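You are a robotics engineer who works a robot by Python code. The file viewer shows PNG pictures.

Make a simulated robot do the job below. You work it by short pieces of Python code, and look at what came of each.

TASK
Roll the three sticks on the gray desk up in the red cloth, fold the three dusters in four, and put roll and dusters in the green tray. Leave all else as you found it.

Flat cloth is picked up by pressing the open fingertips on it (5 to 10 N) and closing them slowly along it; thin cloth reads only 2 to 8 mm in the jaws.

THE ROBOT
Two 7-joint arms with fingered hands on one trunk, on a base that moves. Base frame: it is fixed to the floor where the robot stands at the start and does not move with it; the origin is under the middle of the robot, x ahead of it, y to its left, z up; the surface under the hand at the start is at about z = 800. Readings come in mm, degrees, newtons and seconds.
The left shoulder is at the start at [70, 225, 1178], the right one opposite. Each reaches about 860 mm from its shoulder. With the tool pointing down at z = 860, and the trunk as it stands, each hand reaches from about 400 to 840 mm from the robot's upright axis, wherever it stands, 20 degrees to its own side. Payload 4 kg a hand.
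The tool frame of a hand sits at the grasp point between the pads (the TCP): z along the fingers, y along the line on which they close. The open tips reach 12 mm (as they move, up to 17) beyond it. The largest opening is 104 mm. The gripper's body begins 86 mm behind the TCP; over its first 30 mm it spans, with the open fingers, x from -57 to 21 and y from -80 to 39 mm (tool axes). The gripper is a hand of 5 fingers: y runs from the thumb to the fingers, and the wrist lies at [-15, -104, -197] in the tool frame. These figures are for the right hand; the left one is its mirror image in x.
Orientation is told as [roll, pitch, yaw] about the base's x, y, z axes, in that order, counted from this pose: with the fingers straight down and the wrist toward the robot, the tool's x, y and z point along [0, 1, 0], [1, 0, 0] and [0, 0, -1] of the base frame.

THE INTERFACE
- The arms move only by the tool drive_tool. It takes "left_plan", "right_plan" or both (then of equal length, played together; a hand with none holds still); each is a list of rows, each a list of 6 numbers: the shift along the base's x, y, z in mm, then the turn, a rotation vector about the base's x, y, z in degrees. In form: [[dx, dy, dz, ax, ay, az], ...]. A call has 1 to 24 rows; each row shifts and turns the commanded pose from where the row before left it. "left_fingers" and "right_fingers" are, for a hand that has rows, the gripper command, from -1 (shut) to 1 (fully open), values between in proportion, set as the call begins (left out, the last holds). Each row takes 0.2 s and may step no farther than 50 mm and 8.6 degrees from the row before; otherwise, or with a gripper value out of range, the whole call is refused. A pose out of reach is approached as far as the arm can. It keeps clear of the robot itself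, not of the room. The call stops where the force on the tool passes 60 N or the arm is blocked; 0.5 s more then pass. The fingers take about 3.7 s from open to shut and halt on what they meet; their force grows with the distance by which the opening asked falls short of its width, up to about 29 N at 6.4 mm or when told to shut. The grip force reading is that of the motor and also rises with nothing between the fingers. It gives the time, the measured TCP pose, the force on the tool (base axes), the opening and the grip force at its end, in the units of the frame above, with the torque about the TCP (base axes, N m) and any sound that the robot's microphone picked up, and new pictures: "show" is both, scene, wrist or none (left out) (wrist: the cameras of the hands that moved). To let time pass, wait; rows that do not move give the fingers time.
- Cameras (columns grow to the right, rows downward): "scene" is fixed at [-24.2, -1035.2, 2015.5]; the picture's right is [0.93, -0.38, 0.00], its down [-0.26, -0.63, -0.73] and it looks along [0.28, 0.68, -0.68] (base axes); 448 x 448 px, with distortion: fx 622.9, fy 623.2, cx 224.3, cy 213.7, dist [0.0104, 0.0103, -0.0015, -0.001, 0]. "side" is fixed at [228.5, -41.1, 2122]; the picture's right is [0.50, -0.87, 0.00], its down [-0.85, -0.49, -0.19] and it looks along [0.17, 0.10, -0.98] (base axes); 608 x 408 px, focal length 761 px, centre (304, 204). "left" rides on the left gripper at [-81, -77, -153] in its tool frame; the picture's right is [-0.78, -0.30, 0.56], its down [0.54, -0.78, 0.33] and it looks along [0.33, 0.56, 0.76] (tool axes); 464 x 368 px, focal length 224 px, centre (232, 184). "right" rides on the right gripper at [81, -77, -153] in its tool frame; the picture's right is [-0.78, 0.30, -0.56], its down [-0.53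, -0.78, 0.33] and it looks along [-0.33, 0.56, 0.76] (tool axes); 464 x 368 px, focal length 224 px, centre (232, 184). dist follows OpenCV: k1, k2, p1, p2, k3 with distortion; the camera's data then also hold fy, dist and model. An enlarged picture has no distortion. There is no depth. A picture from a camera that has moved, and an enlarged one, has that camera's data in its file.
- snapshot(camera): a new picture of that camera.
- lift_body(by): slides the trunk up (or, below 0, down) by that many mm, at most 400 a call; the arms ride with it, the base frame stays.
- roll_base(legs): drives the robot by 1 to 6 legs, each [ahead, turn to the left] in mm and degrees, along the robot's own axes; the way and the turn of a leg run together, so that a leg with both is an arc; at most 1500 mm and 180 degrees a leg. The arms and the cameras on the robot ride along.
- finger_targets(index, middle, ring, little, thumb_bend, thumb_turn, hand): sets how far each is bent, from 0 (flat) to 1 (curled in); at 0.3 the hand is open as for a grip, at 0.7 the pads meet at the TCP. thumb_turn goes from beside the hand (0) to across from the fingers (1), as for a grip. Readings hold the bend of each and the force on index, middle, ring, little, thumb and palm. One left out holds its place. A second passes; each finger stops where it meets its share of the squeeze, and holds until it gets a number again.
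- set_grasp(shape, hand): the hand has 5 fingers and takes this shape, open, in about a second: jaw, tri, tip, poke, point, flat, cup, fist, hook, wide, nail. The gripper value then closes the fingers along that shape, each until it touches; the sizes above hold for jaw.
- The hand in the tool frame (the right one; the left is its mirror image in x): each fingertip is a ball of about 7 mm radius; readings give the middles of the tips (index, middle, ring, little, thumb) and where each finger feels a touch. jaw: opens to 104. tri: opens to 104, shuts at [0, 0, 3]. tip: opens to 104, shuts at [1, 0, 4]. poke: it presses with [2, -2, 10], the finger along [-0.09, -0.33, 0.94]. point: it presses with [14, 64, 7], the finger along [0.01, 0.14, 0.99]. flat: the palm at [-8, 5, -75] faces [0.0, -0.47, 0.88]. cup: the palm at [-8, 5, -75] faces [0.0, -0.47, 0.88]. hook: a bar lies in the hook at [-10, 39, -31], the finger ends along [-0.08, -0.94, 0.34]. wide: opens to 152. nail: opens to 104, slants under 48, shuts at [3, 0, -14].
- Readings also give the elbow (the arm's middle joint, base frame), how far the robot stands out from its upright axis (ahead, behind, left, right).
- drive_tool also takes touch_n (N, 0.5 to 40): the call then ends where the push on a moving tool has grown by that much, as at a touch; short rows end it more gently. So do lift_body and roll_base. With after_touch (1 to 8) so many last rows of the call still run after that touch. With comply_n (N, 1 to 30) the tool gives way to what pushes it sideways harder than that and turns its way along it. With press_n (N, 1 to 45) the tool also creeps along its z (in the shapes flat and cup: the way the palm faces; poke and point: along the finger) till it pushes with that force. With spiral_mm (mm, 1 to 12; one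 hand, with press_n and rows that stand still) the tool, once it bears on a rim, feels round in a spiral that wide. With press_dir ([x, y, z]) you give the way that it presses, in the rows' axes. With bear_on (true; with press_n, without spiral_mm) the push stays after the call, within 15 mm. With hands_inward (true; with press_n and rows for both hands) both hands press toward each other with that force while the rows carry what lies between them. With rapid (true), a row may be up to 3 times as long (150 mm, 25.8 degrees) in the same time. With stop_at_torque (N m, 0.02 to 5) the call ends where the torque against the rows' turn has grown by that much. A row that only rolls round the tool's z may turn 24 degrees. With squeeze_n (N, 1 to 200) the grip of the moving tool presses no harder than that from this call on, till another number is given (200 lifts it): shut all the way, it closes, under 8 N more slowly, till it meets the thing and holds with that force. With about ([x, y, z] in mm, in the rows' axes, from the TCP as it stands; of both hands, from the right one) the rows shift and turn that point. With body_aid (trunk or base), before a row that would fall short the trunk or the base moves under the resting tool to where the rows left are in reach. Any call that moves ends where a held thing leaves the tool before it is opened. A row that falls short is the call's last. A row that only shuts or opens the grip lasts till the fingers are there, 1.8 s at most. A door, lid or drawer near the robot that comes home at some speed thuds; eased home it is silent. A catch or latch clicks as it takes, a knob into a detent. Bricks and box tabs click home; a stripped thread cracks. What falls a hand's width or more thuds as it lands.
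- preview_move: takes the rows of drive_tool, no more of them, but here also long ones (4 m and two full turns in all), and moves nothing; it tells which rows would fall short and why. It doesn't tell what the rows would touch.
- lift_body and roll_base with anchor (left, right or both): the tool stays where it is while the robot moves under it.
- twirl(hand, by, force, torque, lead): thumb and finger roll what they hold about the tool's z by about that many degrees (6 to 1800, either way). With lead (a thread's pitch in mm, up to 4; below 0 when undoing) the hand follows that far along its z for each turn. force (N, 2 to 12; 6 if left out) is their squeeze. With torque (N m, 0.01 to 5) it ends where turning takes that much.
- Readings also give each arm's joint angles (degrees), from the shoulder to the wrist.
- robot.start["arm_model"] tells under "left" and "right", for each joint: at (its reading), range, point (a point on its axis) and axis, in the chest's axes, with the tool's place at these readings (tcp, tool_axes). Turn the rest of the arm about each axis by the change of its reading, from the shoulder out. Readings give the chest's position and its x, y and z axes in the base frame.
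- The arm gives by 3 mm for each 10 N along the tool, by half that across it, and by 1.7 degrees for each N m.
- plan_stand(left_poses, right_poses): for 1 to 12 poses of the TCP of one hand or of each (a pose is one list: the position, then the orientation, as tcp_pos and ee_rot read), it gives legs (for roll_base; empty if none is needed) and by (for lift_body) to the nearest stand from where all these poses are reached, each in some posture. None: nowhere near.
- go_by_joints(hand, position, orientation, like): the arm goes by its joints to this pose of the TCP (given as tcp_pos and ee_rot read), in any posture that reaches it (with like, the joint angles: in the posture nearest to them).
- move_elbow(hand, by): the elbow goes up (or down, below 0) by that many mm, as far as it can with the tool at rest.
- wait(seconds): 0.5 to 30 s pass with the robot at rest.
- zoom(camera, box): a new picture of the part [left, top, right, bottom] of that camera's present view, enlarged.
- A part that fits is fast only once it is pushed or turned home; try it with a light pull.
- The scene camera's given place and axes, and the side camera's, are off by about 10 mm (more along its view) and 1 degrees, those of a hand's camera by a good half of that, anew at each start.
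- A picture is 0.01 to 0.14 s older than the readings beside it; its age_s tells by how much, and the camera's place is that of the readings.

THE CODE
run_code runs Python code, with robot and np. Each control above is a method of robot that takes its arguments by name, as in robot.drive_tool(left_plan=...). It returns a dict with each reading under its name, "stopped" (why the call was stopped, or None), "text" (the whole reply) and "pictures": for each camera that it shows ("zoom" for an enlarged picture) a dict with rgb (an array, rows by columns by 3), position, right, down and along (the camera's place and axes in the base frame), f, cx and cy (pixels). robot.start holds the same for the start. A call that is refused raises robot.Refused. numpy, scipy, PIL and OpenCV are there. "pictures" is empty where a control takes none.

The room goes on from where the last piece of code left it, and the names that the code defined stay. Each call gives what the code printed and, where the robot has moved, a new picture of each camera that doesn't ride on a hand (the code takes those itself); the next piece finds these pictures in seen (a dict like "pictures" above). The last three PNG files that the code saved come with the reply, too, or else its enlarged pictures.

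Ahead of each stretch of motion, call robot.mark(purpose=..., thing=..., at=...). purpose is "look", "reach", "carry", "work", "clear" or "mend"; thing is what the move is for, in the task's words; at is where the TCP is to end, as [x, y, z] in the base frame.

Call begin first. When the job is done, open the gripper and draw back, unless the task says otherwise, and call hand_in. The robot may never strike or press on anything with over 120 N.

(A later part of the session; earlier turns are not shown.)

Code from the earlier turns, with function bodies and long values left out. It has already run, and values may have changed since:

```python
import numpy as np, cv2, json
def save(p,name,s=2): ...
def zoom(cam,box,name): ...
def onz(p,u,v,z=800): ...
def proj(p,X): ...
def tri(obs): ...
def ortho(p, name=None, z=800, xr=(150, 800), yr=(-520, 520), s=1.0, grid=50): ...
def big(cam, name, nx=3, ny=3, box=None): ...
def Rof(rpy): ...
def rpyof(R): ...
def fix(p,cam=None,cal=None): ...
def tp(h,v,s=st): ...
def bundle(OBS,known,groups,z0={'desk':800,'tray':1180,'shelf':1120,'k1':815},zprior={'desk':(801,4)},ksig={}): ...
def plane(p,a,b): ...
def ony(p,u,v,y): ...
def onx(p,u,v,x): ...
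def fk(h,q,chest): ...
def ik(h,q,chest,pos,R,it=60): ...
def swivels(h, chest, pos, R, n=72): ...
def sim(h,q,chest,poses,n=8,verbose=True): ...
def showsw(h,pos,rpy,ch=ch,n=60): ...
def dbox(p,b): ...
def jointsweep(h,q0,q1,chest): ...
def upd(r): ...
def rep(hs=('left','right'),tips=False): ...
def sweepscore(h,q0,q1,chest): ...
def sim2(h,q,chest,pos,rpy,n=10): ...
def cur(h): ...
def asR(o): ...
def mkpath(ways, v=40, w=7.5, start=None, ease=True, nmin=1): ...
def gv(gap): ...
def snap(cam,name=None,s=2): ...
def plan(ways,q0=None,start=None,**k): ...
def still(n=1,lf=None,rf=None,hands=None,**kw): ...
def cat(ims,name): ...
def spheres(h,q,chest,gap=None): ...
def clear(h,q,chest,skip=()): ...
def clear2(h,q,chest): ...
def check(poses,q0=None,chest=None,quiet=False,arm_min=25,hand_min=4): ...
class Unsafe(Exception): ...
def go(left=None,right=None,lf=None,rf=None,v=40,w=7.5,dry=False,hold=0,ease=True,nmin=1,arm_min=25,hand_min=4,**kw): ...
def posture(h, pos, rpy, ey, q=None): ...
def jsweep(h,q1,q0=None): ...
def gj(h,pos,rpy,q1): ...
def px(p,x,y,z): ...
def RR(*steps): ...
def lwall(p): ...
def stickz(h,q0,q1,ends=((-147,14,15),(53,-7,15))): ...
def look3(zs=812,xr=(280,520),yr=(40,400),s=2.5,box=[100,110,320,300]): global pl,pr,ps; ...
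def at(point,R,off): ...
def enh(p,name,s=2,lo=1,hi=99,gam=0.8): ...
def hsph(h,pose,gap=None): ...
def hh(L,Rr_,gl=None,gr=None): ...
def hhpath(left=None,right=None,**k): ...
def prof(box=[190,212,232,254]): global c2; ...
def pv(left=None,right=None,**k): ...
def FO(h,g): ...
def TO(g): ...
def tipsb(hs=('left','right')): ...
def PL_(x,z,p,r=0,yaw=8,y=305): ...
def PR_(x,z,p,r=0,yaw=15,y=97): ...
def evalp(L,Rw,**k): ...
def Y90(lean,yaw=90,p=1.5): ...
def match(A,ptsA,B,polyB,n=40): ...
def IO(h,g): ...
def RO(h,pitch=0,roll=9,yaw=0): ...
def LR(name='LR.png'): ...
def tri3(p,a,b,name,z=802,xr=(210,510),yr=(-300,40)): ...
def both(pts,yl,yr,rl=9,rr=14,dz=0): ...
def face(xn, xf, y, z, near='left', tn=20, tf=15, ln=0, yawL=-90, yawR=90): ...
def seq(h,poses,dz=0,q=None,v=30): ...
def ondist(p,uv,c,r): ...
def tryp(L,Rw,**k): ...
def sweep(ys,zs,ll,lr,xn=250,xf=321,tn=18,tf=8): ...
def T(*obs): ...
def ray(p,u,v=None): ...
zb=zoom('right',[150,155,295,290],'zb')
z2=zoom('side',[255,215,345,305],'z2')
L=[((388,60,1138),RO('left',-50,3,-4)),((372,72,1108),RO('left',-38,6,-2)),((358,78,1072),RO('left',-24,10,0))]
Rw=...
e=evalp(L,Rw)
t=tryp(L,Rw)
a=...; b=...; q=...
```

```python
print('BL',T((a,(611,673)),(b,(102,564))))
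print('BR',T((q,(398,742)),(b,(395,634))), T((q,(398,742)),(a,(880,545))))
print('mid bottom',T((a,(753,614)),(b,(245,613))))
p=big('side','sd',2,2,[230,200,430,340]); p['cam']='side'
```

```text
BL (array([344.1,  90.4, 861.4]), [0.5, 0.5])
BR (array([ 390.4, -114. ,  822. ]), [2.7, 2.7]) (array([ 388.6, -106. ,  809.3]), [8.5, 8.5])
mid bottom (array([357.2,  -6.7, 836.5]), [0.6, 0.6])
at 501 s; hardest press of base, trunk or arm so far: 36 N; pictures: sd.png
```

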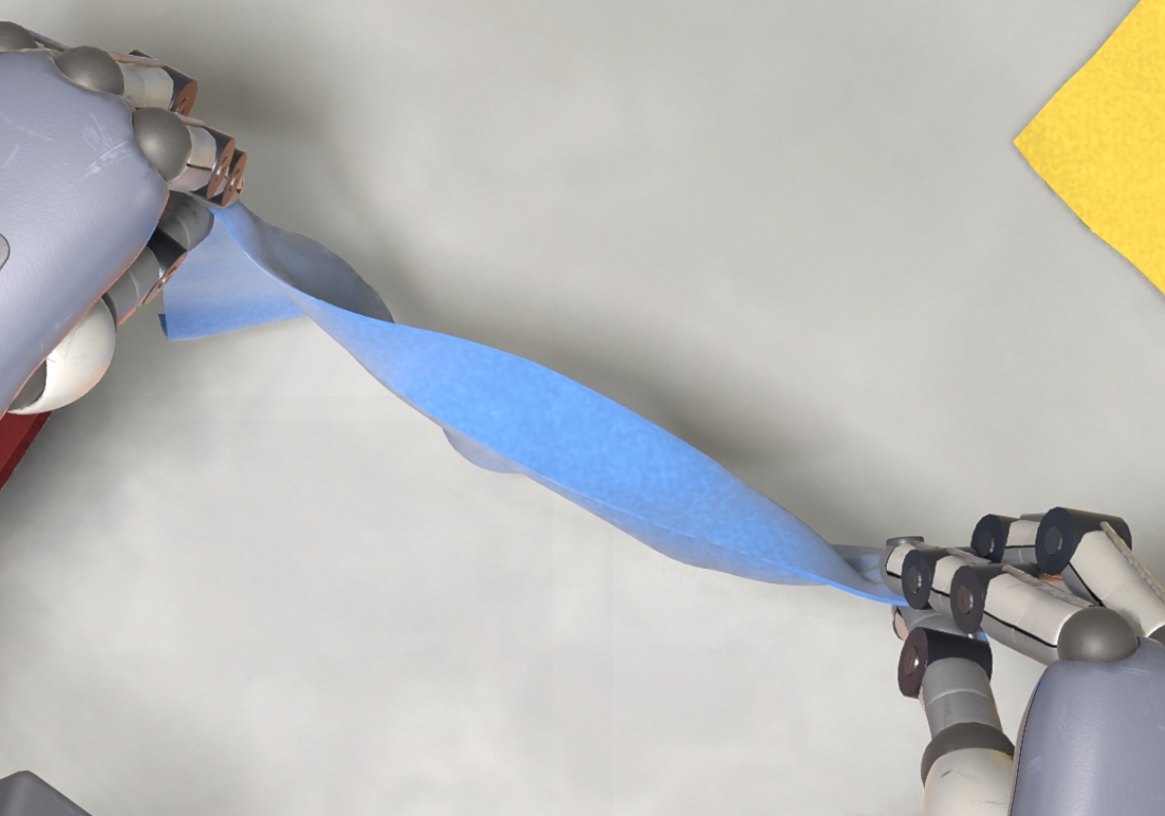

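```python
robot.mark(purpose='work',thing='blue duster: first fold',at=[476,-129,928])
pts=[(338,1062,-15),(362,1030,-17),(420,978,-18),(476,928,-15)]
L=[((x,81,z-23),RO('left',p_,10,0)) for x,z,p_ in pts]; Rw=[((x,-129,z),RO('right',p_,24,0)) for x,z,p_ in pts]
e=evalp(L,Rw); t=tryp(L,Rw); print(e,t)
if 'every' in t:
    go(left=L,right=Rw,v=17,w=5)
    rep(); tipsb(['left','right'])
    a,b=LR(); a['cam']='left'; b['cam']='right'
    p=big('side',None,3,3,[200,130,470,380]); p['cam']='side'
    tri3(p,a,b,'o9.png',xr=(300,540),yr=(-180,140))
    q=big('scene','sc',2,2,[170,190,330,340]); q['cam']='scene'
```

```text
{'left': (72, 119, 304, 6, np.float64(0.0)), 'right': (179, 106, -452, 5, np.float64(0.0)), 'hh': (90, 15, 15)} every row is in reach
t 504.5 stopped None chest [-141.3, -0.4, 1219.3]
left [476.2, 80.6, 904.8] [-9.8, -14.9, -0.1] F [-0.4, 1.3, -0.7] gap 0.0 grip 17.8 ff [0.0, 0.0, 0.1, 0.0, 0.0, 0.0] 
   q [27.3, 13.6, -30.8, 101.2, 5.0, -68.8, 37.6] elbow [92.0, 292.0, 940.0] clear 84 ('fore0.0', 'lwall')
right [475.7, -129.1, 928.4] [24.7, -14.8, 0.0] F [-0.2, 0.4, 2.6] gap 0.0 grip 14.2 ff [0.1, 0.1, 0.0, 0.0, 0.1, 0.1] 
   q [50.5, 46.5, -64.7, 103.2, 29.3, -42.5, 71.1] elbow [119.0, -452.0, 1073.0] clear 124 ('hand12', 'shelf')
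left [[479.5, 77.7, 901.8], [458.9, 98.3, 959.0], [455.6, 116.9, 962.5], [455.5, 128.9, 963.8], [468.0, 81.6, 898.6]]
right [[479.4, -117.4, 930.5], [484.3, -133.4, 923.2], [458.7, -179.0, 974.7], [457.5, -192.0, 973.8], [470.4, -126.7, 923.3]]
at 505 s; hardest press of base, trunk or arm so far: 36 N; pictures: scene, side, LR.png, o9.png, sc.png
```

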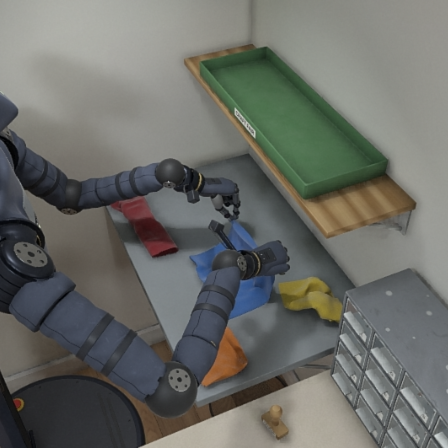

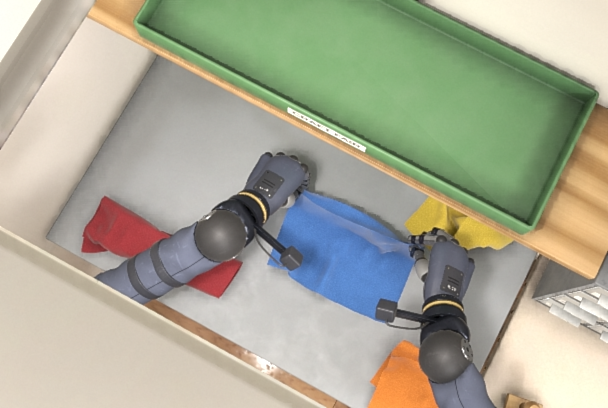

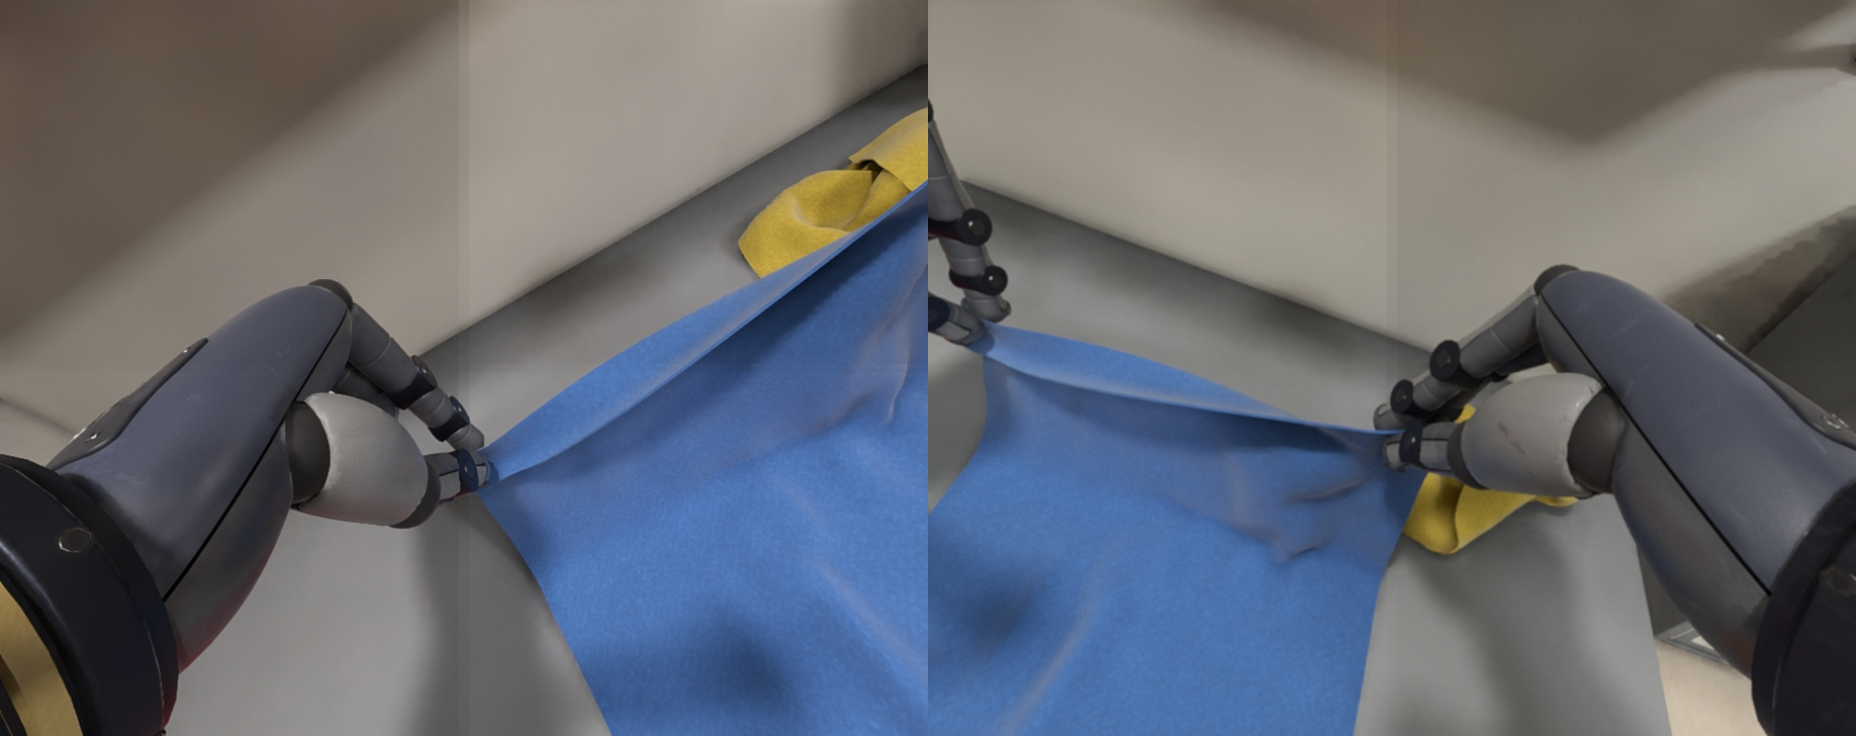

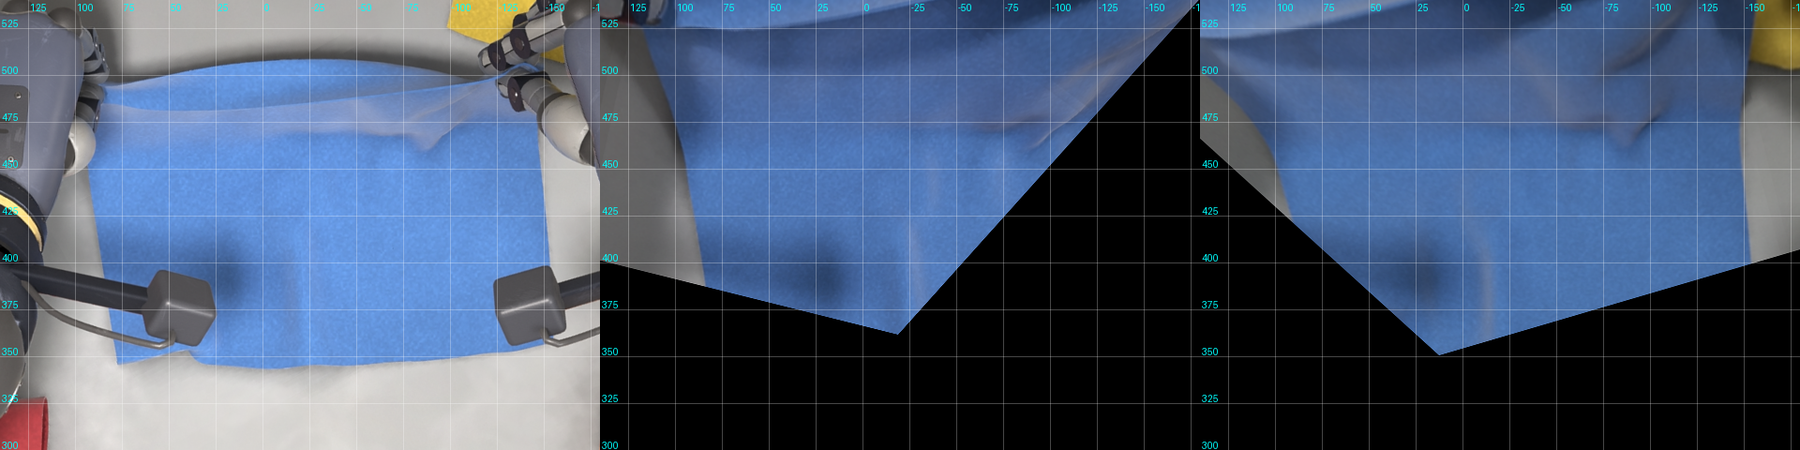

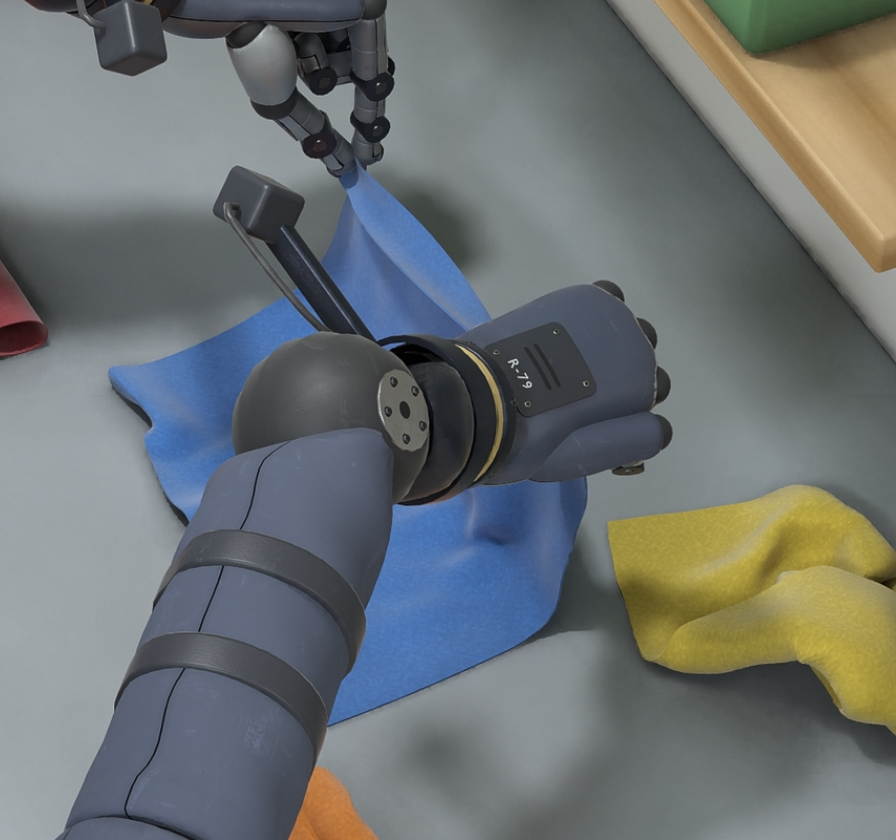

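```python
L=[((455,78,893),RO('left',-14,10)),((422,73,863),RO('left',-12,10)),((392,68,832),RO('left',-10,10)),((378,66,819),RO('left',-8,10))]
Rw=[((454,-132,912),RO('right',-18,22)),((418,-137,874),RO('right',-24,18)),((386,-142,839),RO('right',-29,13)),((371,-144,824),RO('right',-30,11))]
e=evalp(L,Rw); t=tryp(L,Rw); print(e,t)
if 'every' in t:
    go(left=L,right=Rw,v=14,w=5)
    rep(); tipsb(['left','right'])
    a,b=LR(); a['cam']='left'; b['cam']='right'
    p=big('side',None,3,3,[200,130,470,380]); p['cam']='side'
    tri3(p,a,b,'o9.png',z=805,xr=(300,540),yr=(-180,140))
    q=big('scene','sc',2,2,[170,190,330,340]); q['cam']='scene'
```

```text
{'left': (76, 47, 299, 35, np.float64(0.0)), 'right': (114, 33, -451, 30, np.float64(0.0)), 'hh': (70, 15, 15)} every row is in reach
t 507.6 stopped None chest [-141.3, 0.0, 1219.3]
left [377.4, 66.4, 819.0] [-10.2, -8.2, 0.1] F [0.4, -0.4, 0.3] gap 0.0 grip 18.3 ff [0.1, 0.0, 0.0, 0.1, 0.1, 0.0] 
   q [11.7, 14.7, -33.8, 109.0, -1.4, -68.3, 42.2] elbow [10.0, 298.0, 907.0] clear 77 ('fore0.0', 'lwall')
right [370.9, -143.2, 823.6] [10.9, -30.2, -0.2] F [-0.3, 1.3, 3.4] gap 0.0 grip 13.7 ff [0.0, 0.0, 0.0, 0.1, 0.1, 0.1] 
   q [18.5, 45.7, -60.7, 113.9, -29.4, -49.6, 91.0] elbow [15.0, -449.0, 992.0] clear 165 ('fore0.5', 'table')
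left [[380.3, 63.5, 815.6], [366.5, 84.4, 874.7], [363.6, 103.0, 878.4], [363.6, 115.0, 879.7], [368.6, 67.3, 813.8]]
right [[375.4, -131.6, 824.2], [380.0, -149.1, 821.9], [336.9, -179.8, 872.7], [334.3, -192.6, 874.3], [367.4, -141.7, 816.8]]
at 508 s; hardest press of base, trunk or arm so far: 36 N; pictures: scene, side, LR.png, o9.png, sc.png
```

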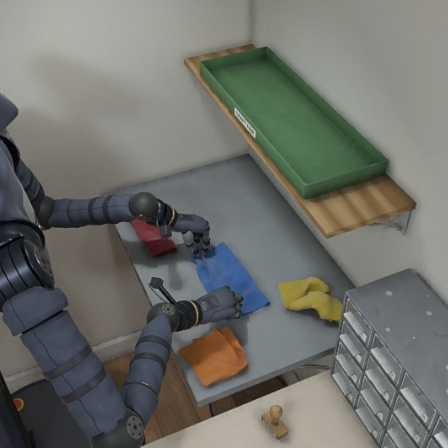

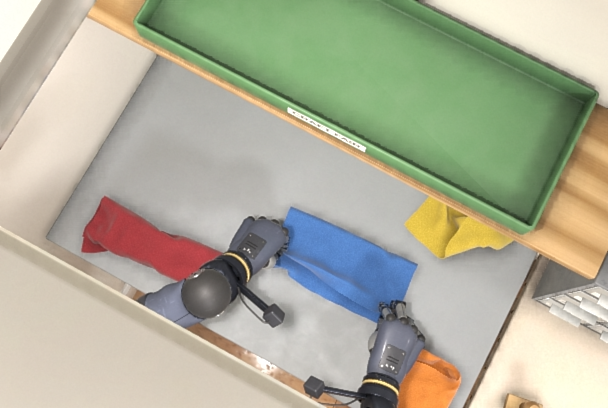

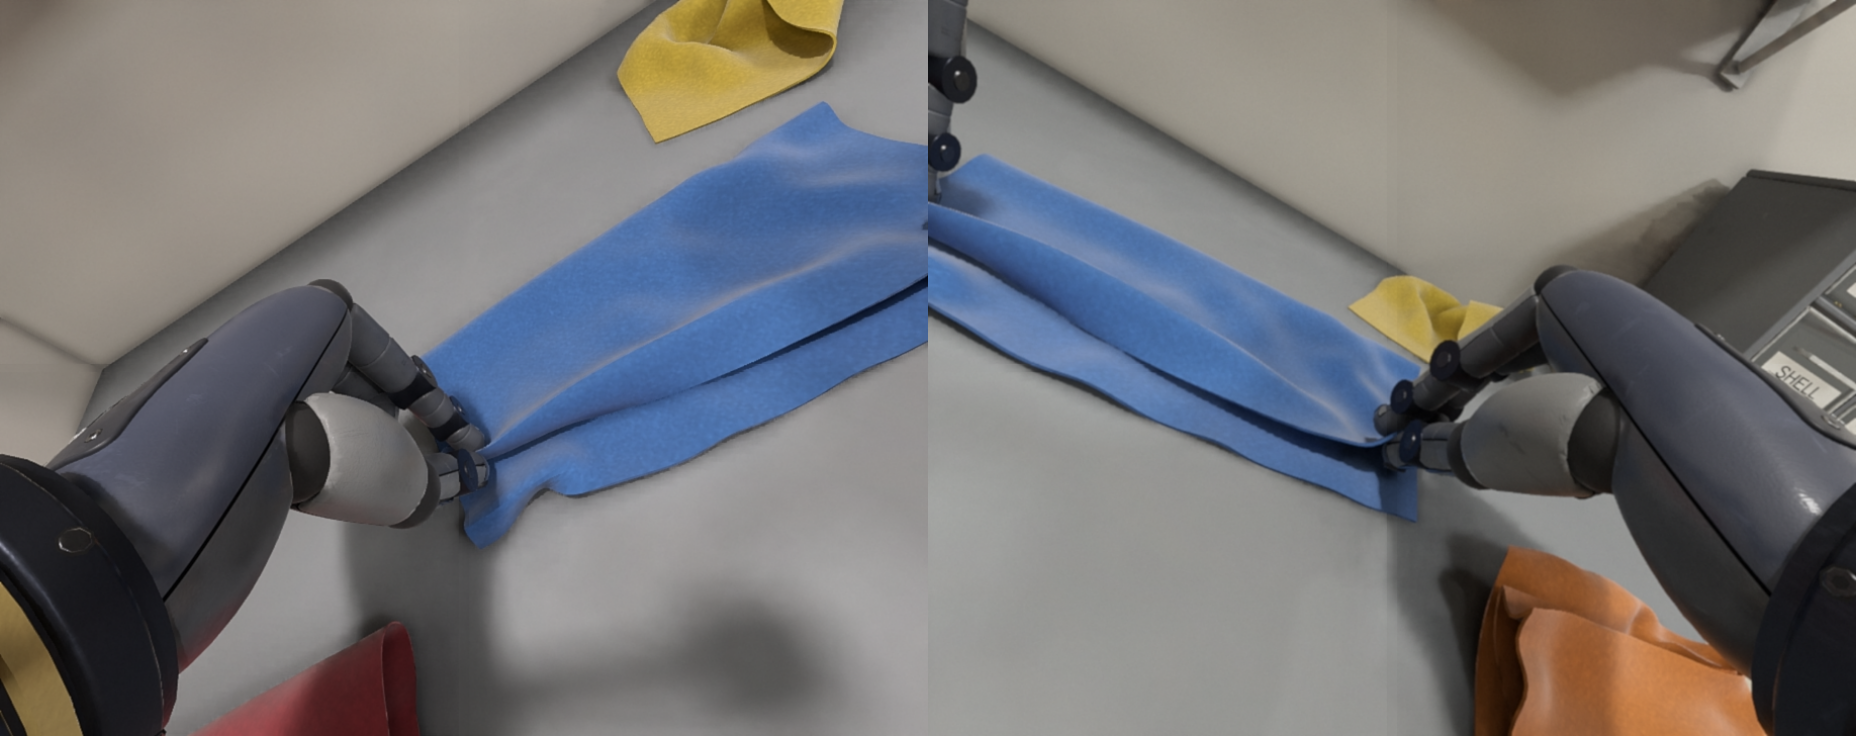

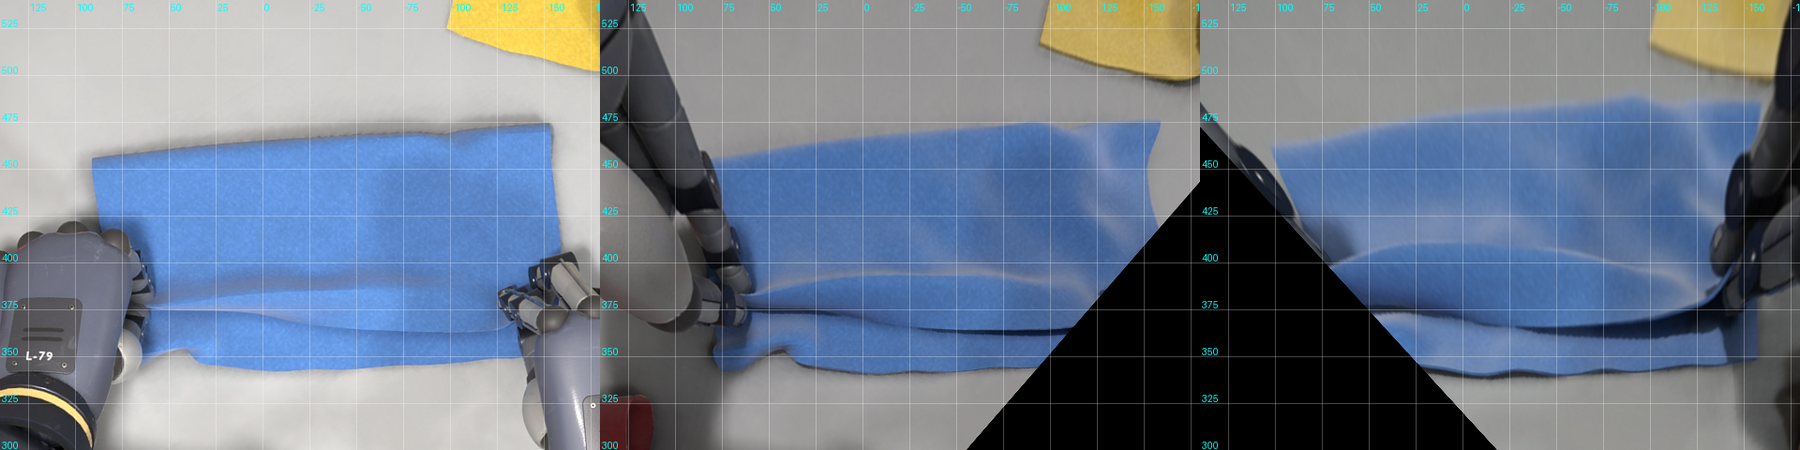

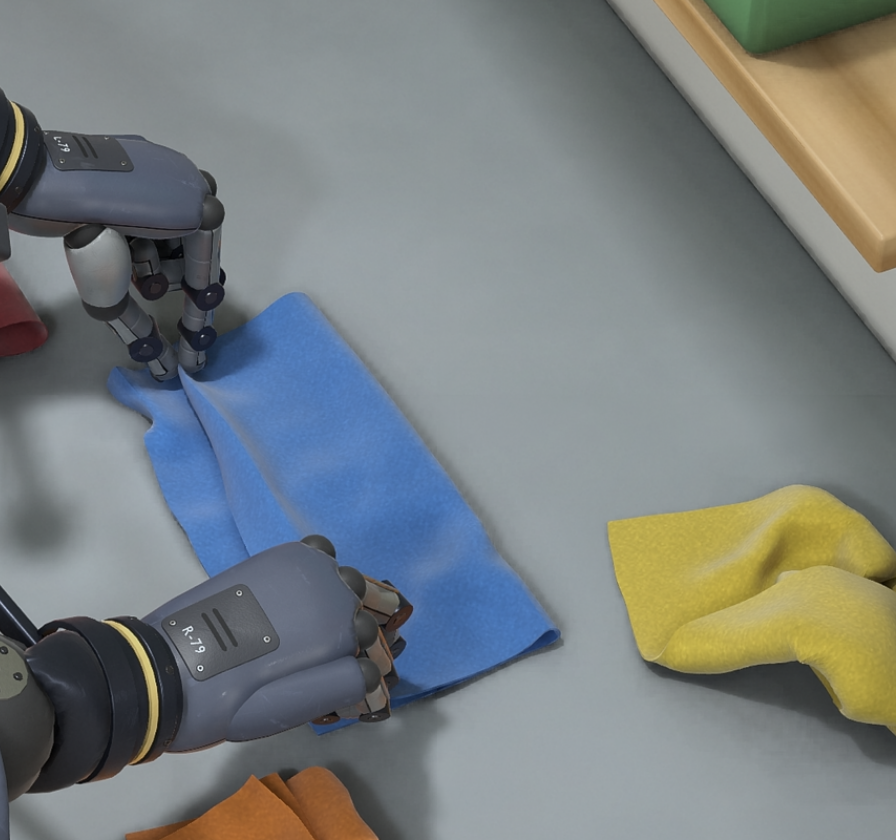

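```python
robot.mark(purpose='clear',thing='blue duster',at=[350,-150,880])
pl,Rl=cur('left'); pr,Rr_=cur('right')
go(left=[(pl+[-10,0,1],Rl)],right=[(pr+[-10,-3,6],Rr_)],lf=gv(28),rf=gv(28),v=4,ease=False,nmin=5)
L=[(pl+[-16,0,22],Rl),((355,60,885),RO('left',-5,2,-20))]
Rw=[(pr+[-22,-6,24],Rr_),((385,-150,890),RO('right',-14,10,20))]
print(evalp(L,Rw))
go(left=L,right=Rw,v=26)
rep()
a,b=LR(); a['cam']='left'; b['cam']='right'
p=big('side',None,3,3,[200,130,470,380]); p['cam']='side'
tri3(p,a,b,'o9.png',z=805,xr=(300,540),yr=(-180,140))
q=big('scene','sc',2,2,[170,190,330,340]); q['cam']='scene'
```

```text
{'left': (52, 69, 323, 26, np.float64(0.0)), 'right': (140, 56, -464, 20, np.float64(0.0)), 'hh': (78, 15, 15)}
t 510.8 stopped None chest [-141.5, -0.0, 1218.9]
left [355.2, 60.0, 885.7] [-2.0, -4.9, -20.1] F [0.2, -0.5, -0.4] gap 30.8 grip 0.1 ff [0.1, 0.0, 0.0, 0.1, 0.0, 0.0] 
   q [22.0, 20.0, -37.1, 117.4, 15.6, -81.5, 26.5] elbow [61.0, 326.0, 934.0] clear 49 ('fore0.0', 'lwall')
right [385.0, -149.7, 890.5] [9.7, -14.1, 20.2] F [0.6, 0.1, 2.0] gap 28.9 grip 0.0 ff [0.0, 0.0, 0.0, 0.0, 0.0, 0.0] 
   q [48.3, 57.1, -71.6, 115.8, 29.7, -39.9, 55.6] elbow [78.0, -491.9, 1094.0] clear 182 ('hand8', 'cab')
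at 511 s; hardest press of base, trunk or arm so far: 36 N; pictures: scene, side, LR.png, o9.png, sc.png
```

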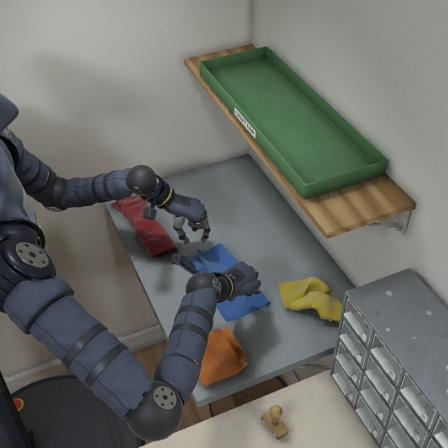

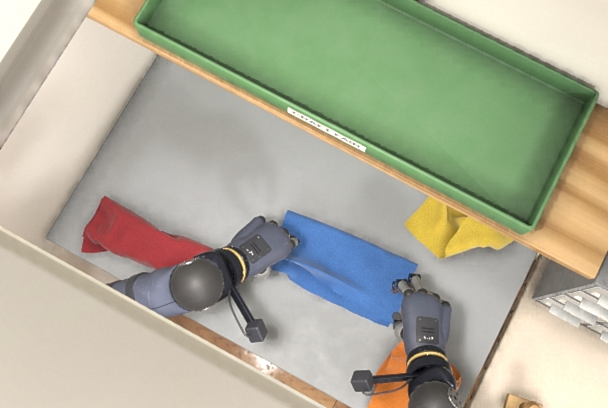

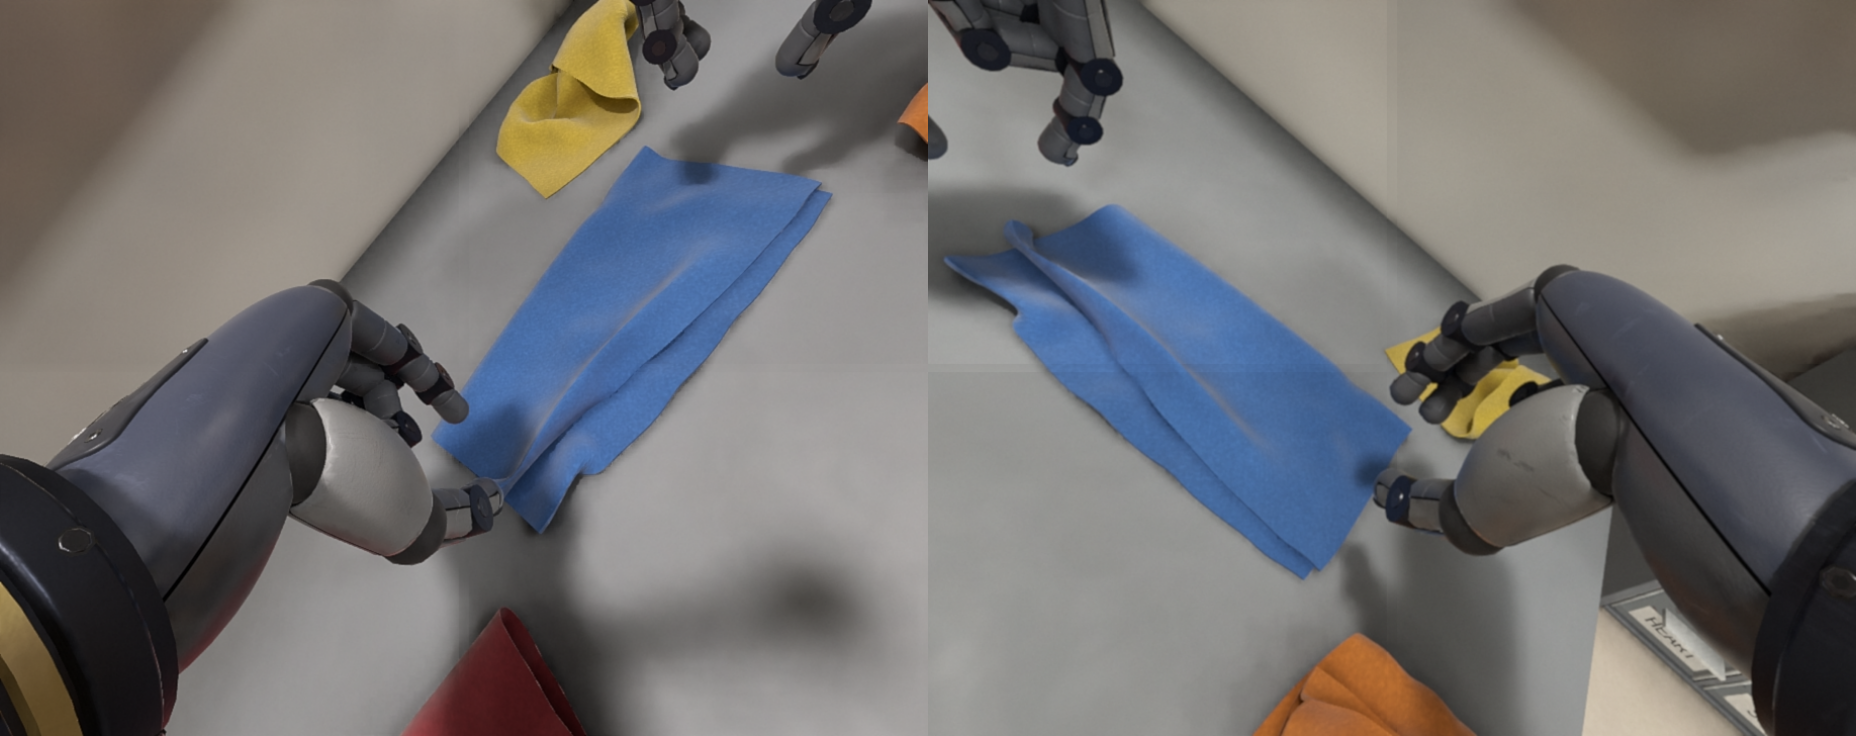

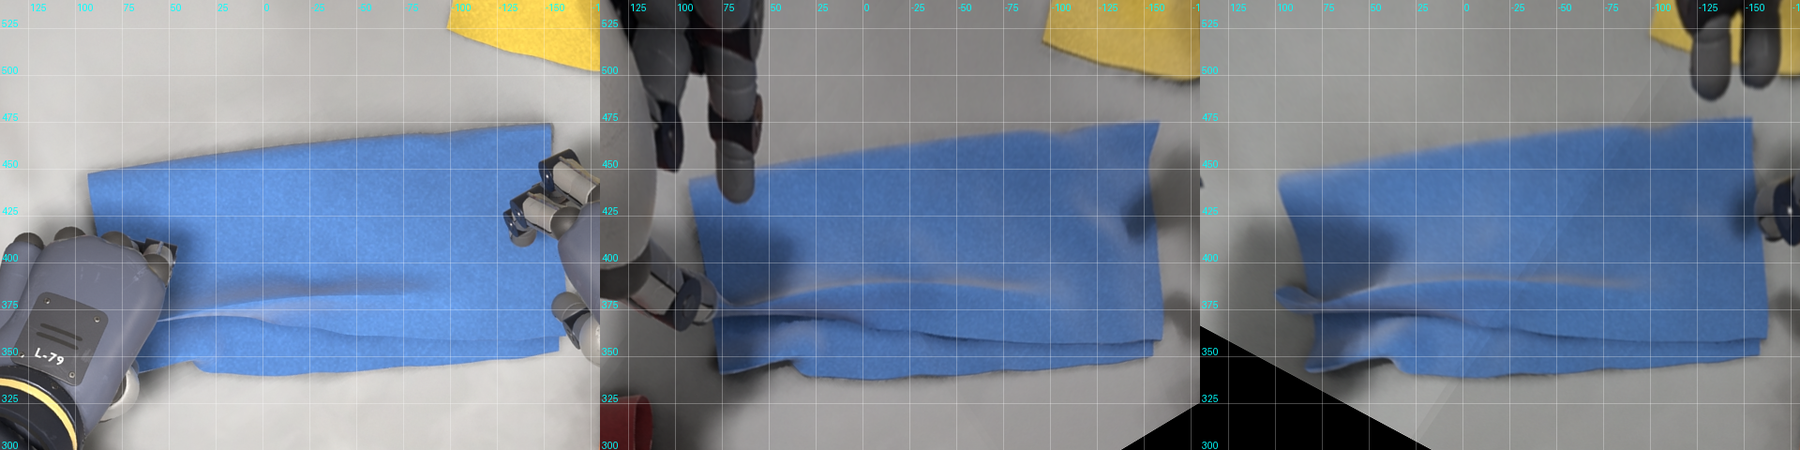

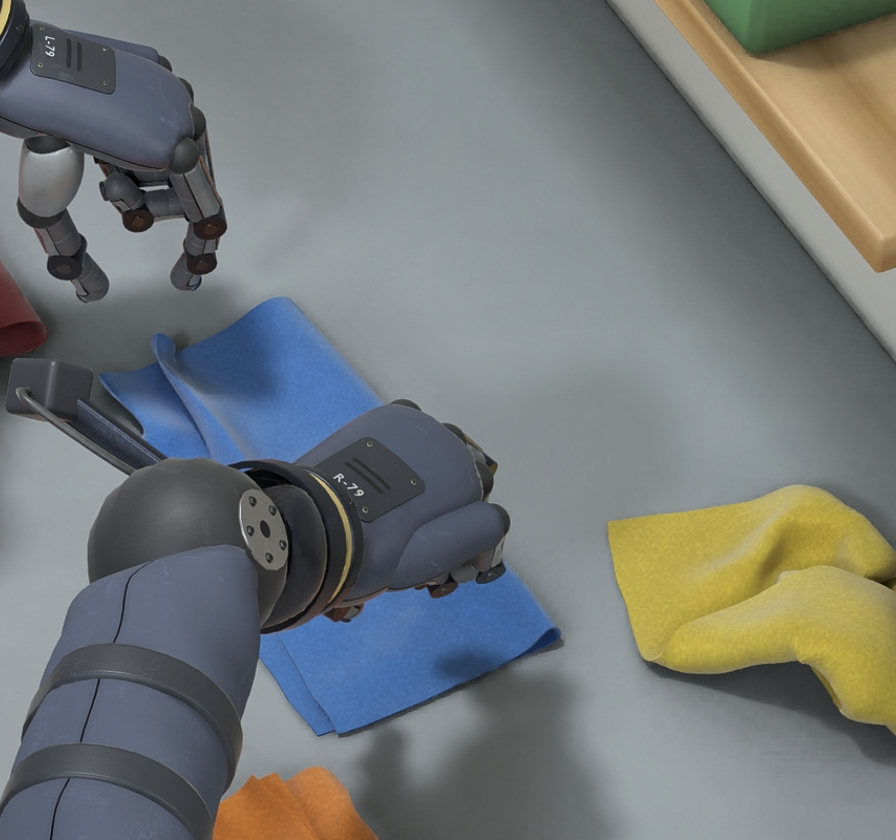

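```python
def face2(pn,pf,z,tn=12,tf=10,ll=0,lr=0,rot=0):
    return ((pn[0],pn[1],z),RO('left',-ll,-tn,-90+rot)),((pf[0],pf[1],z),RO('right',lr,tf,90+rot))
pn=(376,-36.5); pf=(449,-32)
F1=face2(pn,pf,850,rot=4); F2=face2(pn,pf,832,rot=4)
L=[((362,-5,885),RO('left',0,-8,-52)),F1[0],F2[0]]; Rw=[((440,-90,885),RO('right',-4,11,58)),F1[1],F2[1]]
print(evalp(L,Rw),tryp(L,Rw)); ql=seq('left',L); qr=seq('right',Rw)
W=[face2(pn,pf,813,rot=4),face2((345,-36),(418,-31.5),880,rot=4),face2((260,-25),(333,-25),940,rot=0,lr=-12,ll=-8),face2((255,-150),(328,-150),820,rot=0,lr=-22,ll=-10)]
seq('left',[w[0] for w in W],q=ql); seq('right',[w[1] for w in W],q=qr)
```

```text
{'left': (52, 66, 324, 28, np.float64(0.0)), 'right': (67, 62, -264, 31, np.float64(0.0)), 'hh': (20, 8, 11)} every row is in reach
   left [362  -5 885] q [ 35.  17. -48. 107.  30. -79.   2.] elb [123. 305. 964.] err 0.0 mg 28 arm 50 ('fore0.0', 'lwall') hand 118 ('hand10', 'desk')
   left [376. -36. 850.] q [ 42.  16. -54.  91.  54. -67. -38.] elb [150. 302. 986.] err 0.0 mg 38 arm 68 ('fore0.0', 'lwall') hand 84 ('hand10', 'desk')
   left [376. -36. 832.] q [ 40.  16. -54.  89.  54. -65. -39.] elb [145. 301. 981.] err 0.0 mg 39 arm 75 ('fore0.0', 'lwall') hand 66 ('hand10', 'desk')
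   right [440 -90 885] q [ 69.  37. -83.  80. 101. -45. -25.] elb [ 185. -410. 1123.] err 0.0 mg 31 arm 99 ('fore0.8', 'shelf') hand 74 ('hand14', 'shelf')
   right [449 -32 850] q [ 70.  12. -81.  43. 112. -72. -70.] elb [ 236. -273. 1109.] err 0.0 mg 35 arm 69 ('fore0.8', 'shelf') hand 70 ('hand14', 'shelf')
   right [449 -32 832] q [ 68.  10. -81.  39. 112. -72. -72.] elb [ 235. -264. 1101.] err 0.0 mg 33 arm 84 ('fore0.8', 'shelf') hand 66 ('hand10', 'desk')
   left [376. -36. 813.] q [ 39.  16. -55.  87.  53. -62. -41.] elb [140. 299. 976.] err 0.0 mg 39 arm 77 ('fore0.0', 'lwall') hand 47 ('hand10', 'desk')
   left [345 -36 880] q [ 41.  18. -53. 101.  53. -71. -31.] elb [146. 314. 987.] err 0.0 mg 39 arm 63 ('fore0.0', 'lwall') hand 59 ('hand10', 'desk')
   left [260 -25 940] q [ 45.  19. -56. 119.  52. -90. -18.] elb [ 161.  315. 1002.] err 0.0 mg 25 arm 58 ('fore0.0', 'lwall') hand 123 ('hand10', 'desk')
   left [ 255 -150  820] q [ 40.   1. -70.  93.  36. -76. -19.] elb [144. 211. 969.] err 0.0 mg 24 arm 71 ('fore0.0', 'lwall') hand 60 ('hand10', 'desk')
   right [449 -32 813] q [ 67.   8. -81.  35. 112. -71. -75.] elb [ 233. -253. 1093.] err 0.0 mg 31 arm 99 ('fore0.8', 'shelf') hand 47 ('hand10', 'desk')
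   right [418. -32. 880.] q [ 71.  20. -82.  61. 111. -69. -59.] elb [ 229. -318. 1118.] err 0.0 mg 34 arm 61 ('fore0.8', 'shelf') hand 53 ('hand14', 'shelf')
   right [333 -25 940] q [ 67.  37. -78.  93. 113. -57. -46.] elb [ 185. -407. 1117.] err 0.0 mg 45 arm 66 ('fore0.8', 'shelf') hand 50 ('hand14', 'shelf')
   right [ 328 -150  820] q [ 48.  46. -70.  77. 129. -64. -85.] elb [ 113. -448. 1060.] err 0.0 mg 35 arm 120 ('fore0.8', 'shelf') hand 36 ('hand10', 'desk')
at 511 s; hardest press of base, trunk or arm so far: 36 N; pictures: scene, side
```

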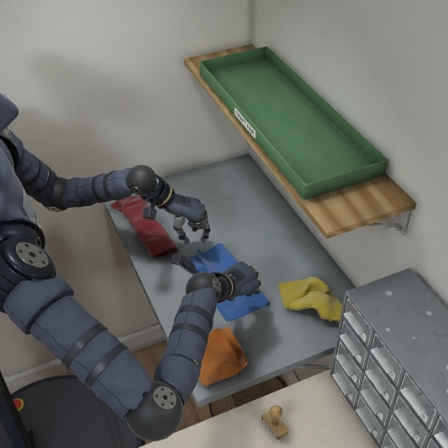

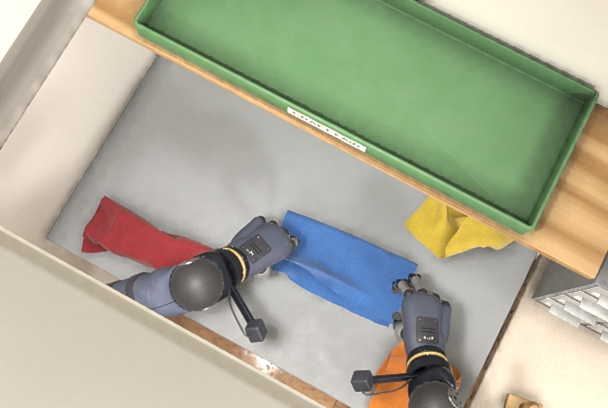

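```python
robot.mark(purpose='reach',thing='blue duster: second fold',at=[376,-36,816])
upd(robot.set_grasp(shape='tip',hand='right'))
L=[((364,-15,885),RO('left',0,-7,-50)),F1[0],F2[0]]
print(evalp(L,Rw))
go(left=L,right=Rw,lf=gv(30),rf=gv(30),v=34,w=7)
rep(tips=True); tipsb(['left','right'])
a,b=LR(); a['cam']='left'; b['cam']='right'
p=big('side',None,3,3,[200,130,470,380]); p['cam']='side'
tri3(p,a,b,'o9.png',z=805,xr=(300,540),yr=(-180,140))
```

```text
{'left': (53, 66, 322, 28, np.float64(0.0)), 'right': (67, 62, -265, 31, np.float64(0.0)), 'hh': (18, 8, 11)}
t 515.6 stopped None chest [-141.4, -0.3, 1219.2]
left [376.3, -36.5, 832.1] [12.0, -0.2, -86.0] F [-0.6, 0.7, -0.7] gap 32.1 grip 0.1 ff [0.0, 0.0, 0.0, 0.0, 0.0, 0.1] 
   q [39.8, 16.1, -53.6, 89.6, 53.7, -64.8, -39.5] elbow [144.0, 301.0, 980.0] clear 76 ('fore0.0', 'lwall')
   tips [[0.5, 22.1, 4.7], [7.4, -2.1, -47.3], [25.0, -6.8, -56.3], [36.1, -8.5, -60.4], [0.0, -23.1, 3.0]] bend [0.58, 0.93, 0.95, 0.96, 0.58, 1.0]
right [448.7, -32.4, 831.6] [10.4, 0.1, 93.9] F [1.0, 0.6, 0.6] gap 29.4 grip 0.0 ff [0.0, 0.0, 0.0, 0.0, 0.0, 0.1] 
   q [67.6, 9.8, -78.7, 38.9, 109.6, -72.9, -71.8] elbow [233.0, -262.0, 1098.0] clear 85 ('fore0.8', 'shelf')
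   tips [[-0.3, 22.3, 3.3], [-8.6, -4.0, -47.0], [-24.8, -7.0, -54.7], [-37.3, -7.8, -60.8], [-0.1, -22.9, 3.0]] bend [0.58, 0.93, 0.95, 0.96, 0.59, 1.0]
left [[379.3, -58.5, 827.7], [373.6, -34.4, 879.9], [388.5, -28.6, 892.3], [398.4, -26.2, 898.7], [375.3, -13.4, 829.1]]
right [[446.9, -10.2, 828.3], [465.9, -35.2, 876.3], [483.4, -37.0, 880.9], [496.8, -36.8, 884.7], [449.8, -55.3, 828.7]]
at 516 s; hardest press of base, trunk or arm so far: 36 N; pictures: scene, side, LR.png, o9.png
```

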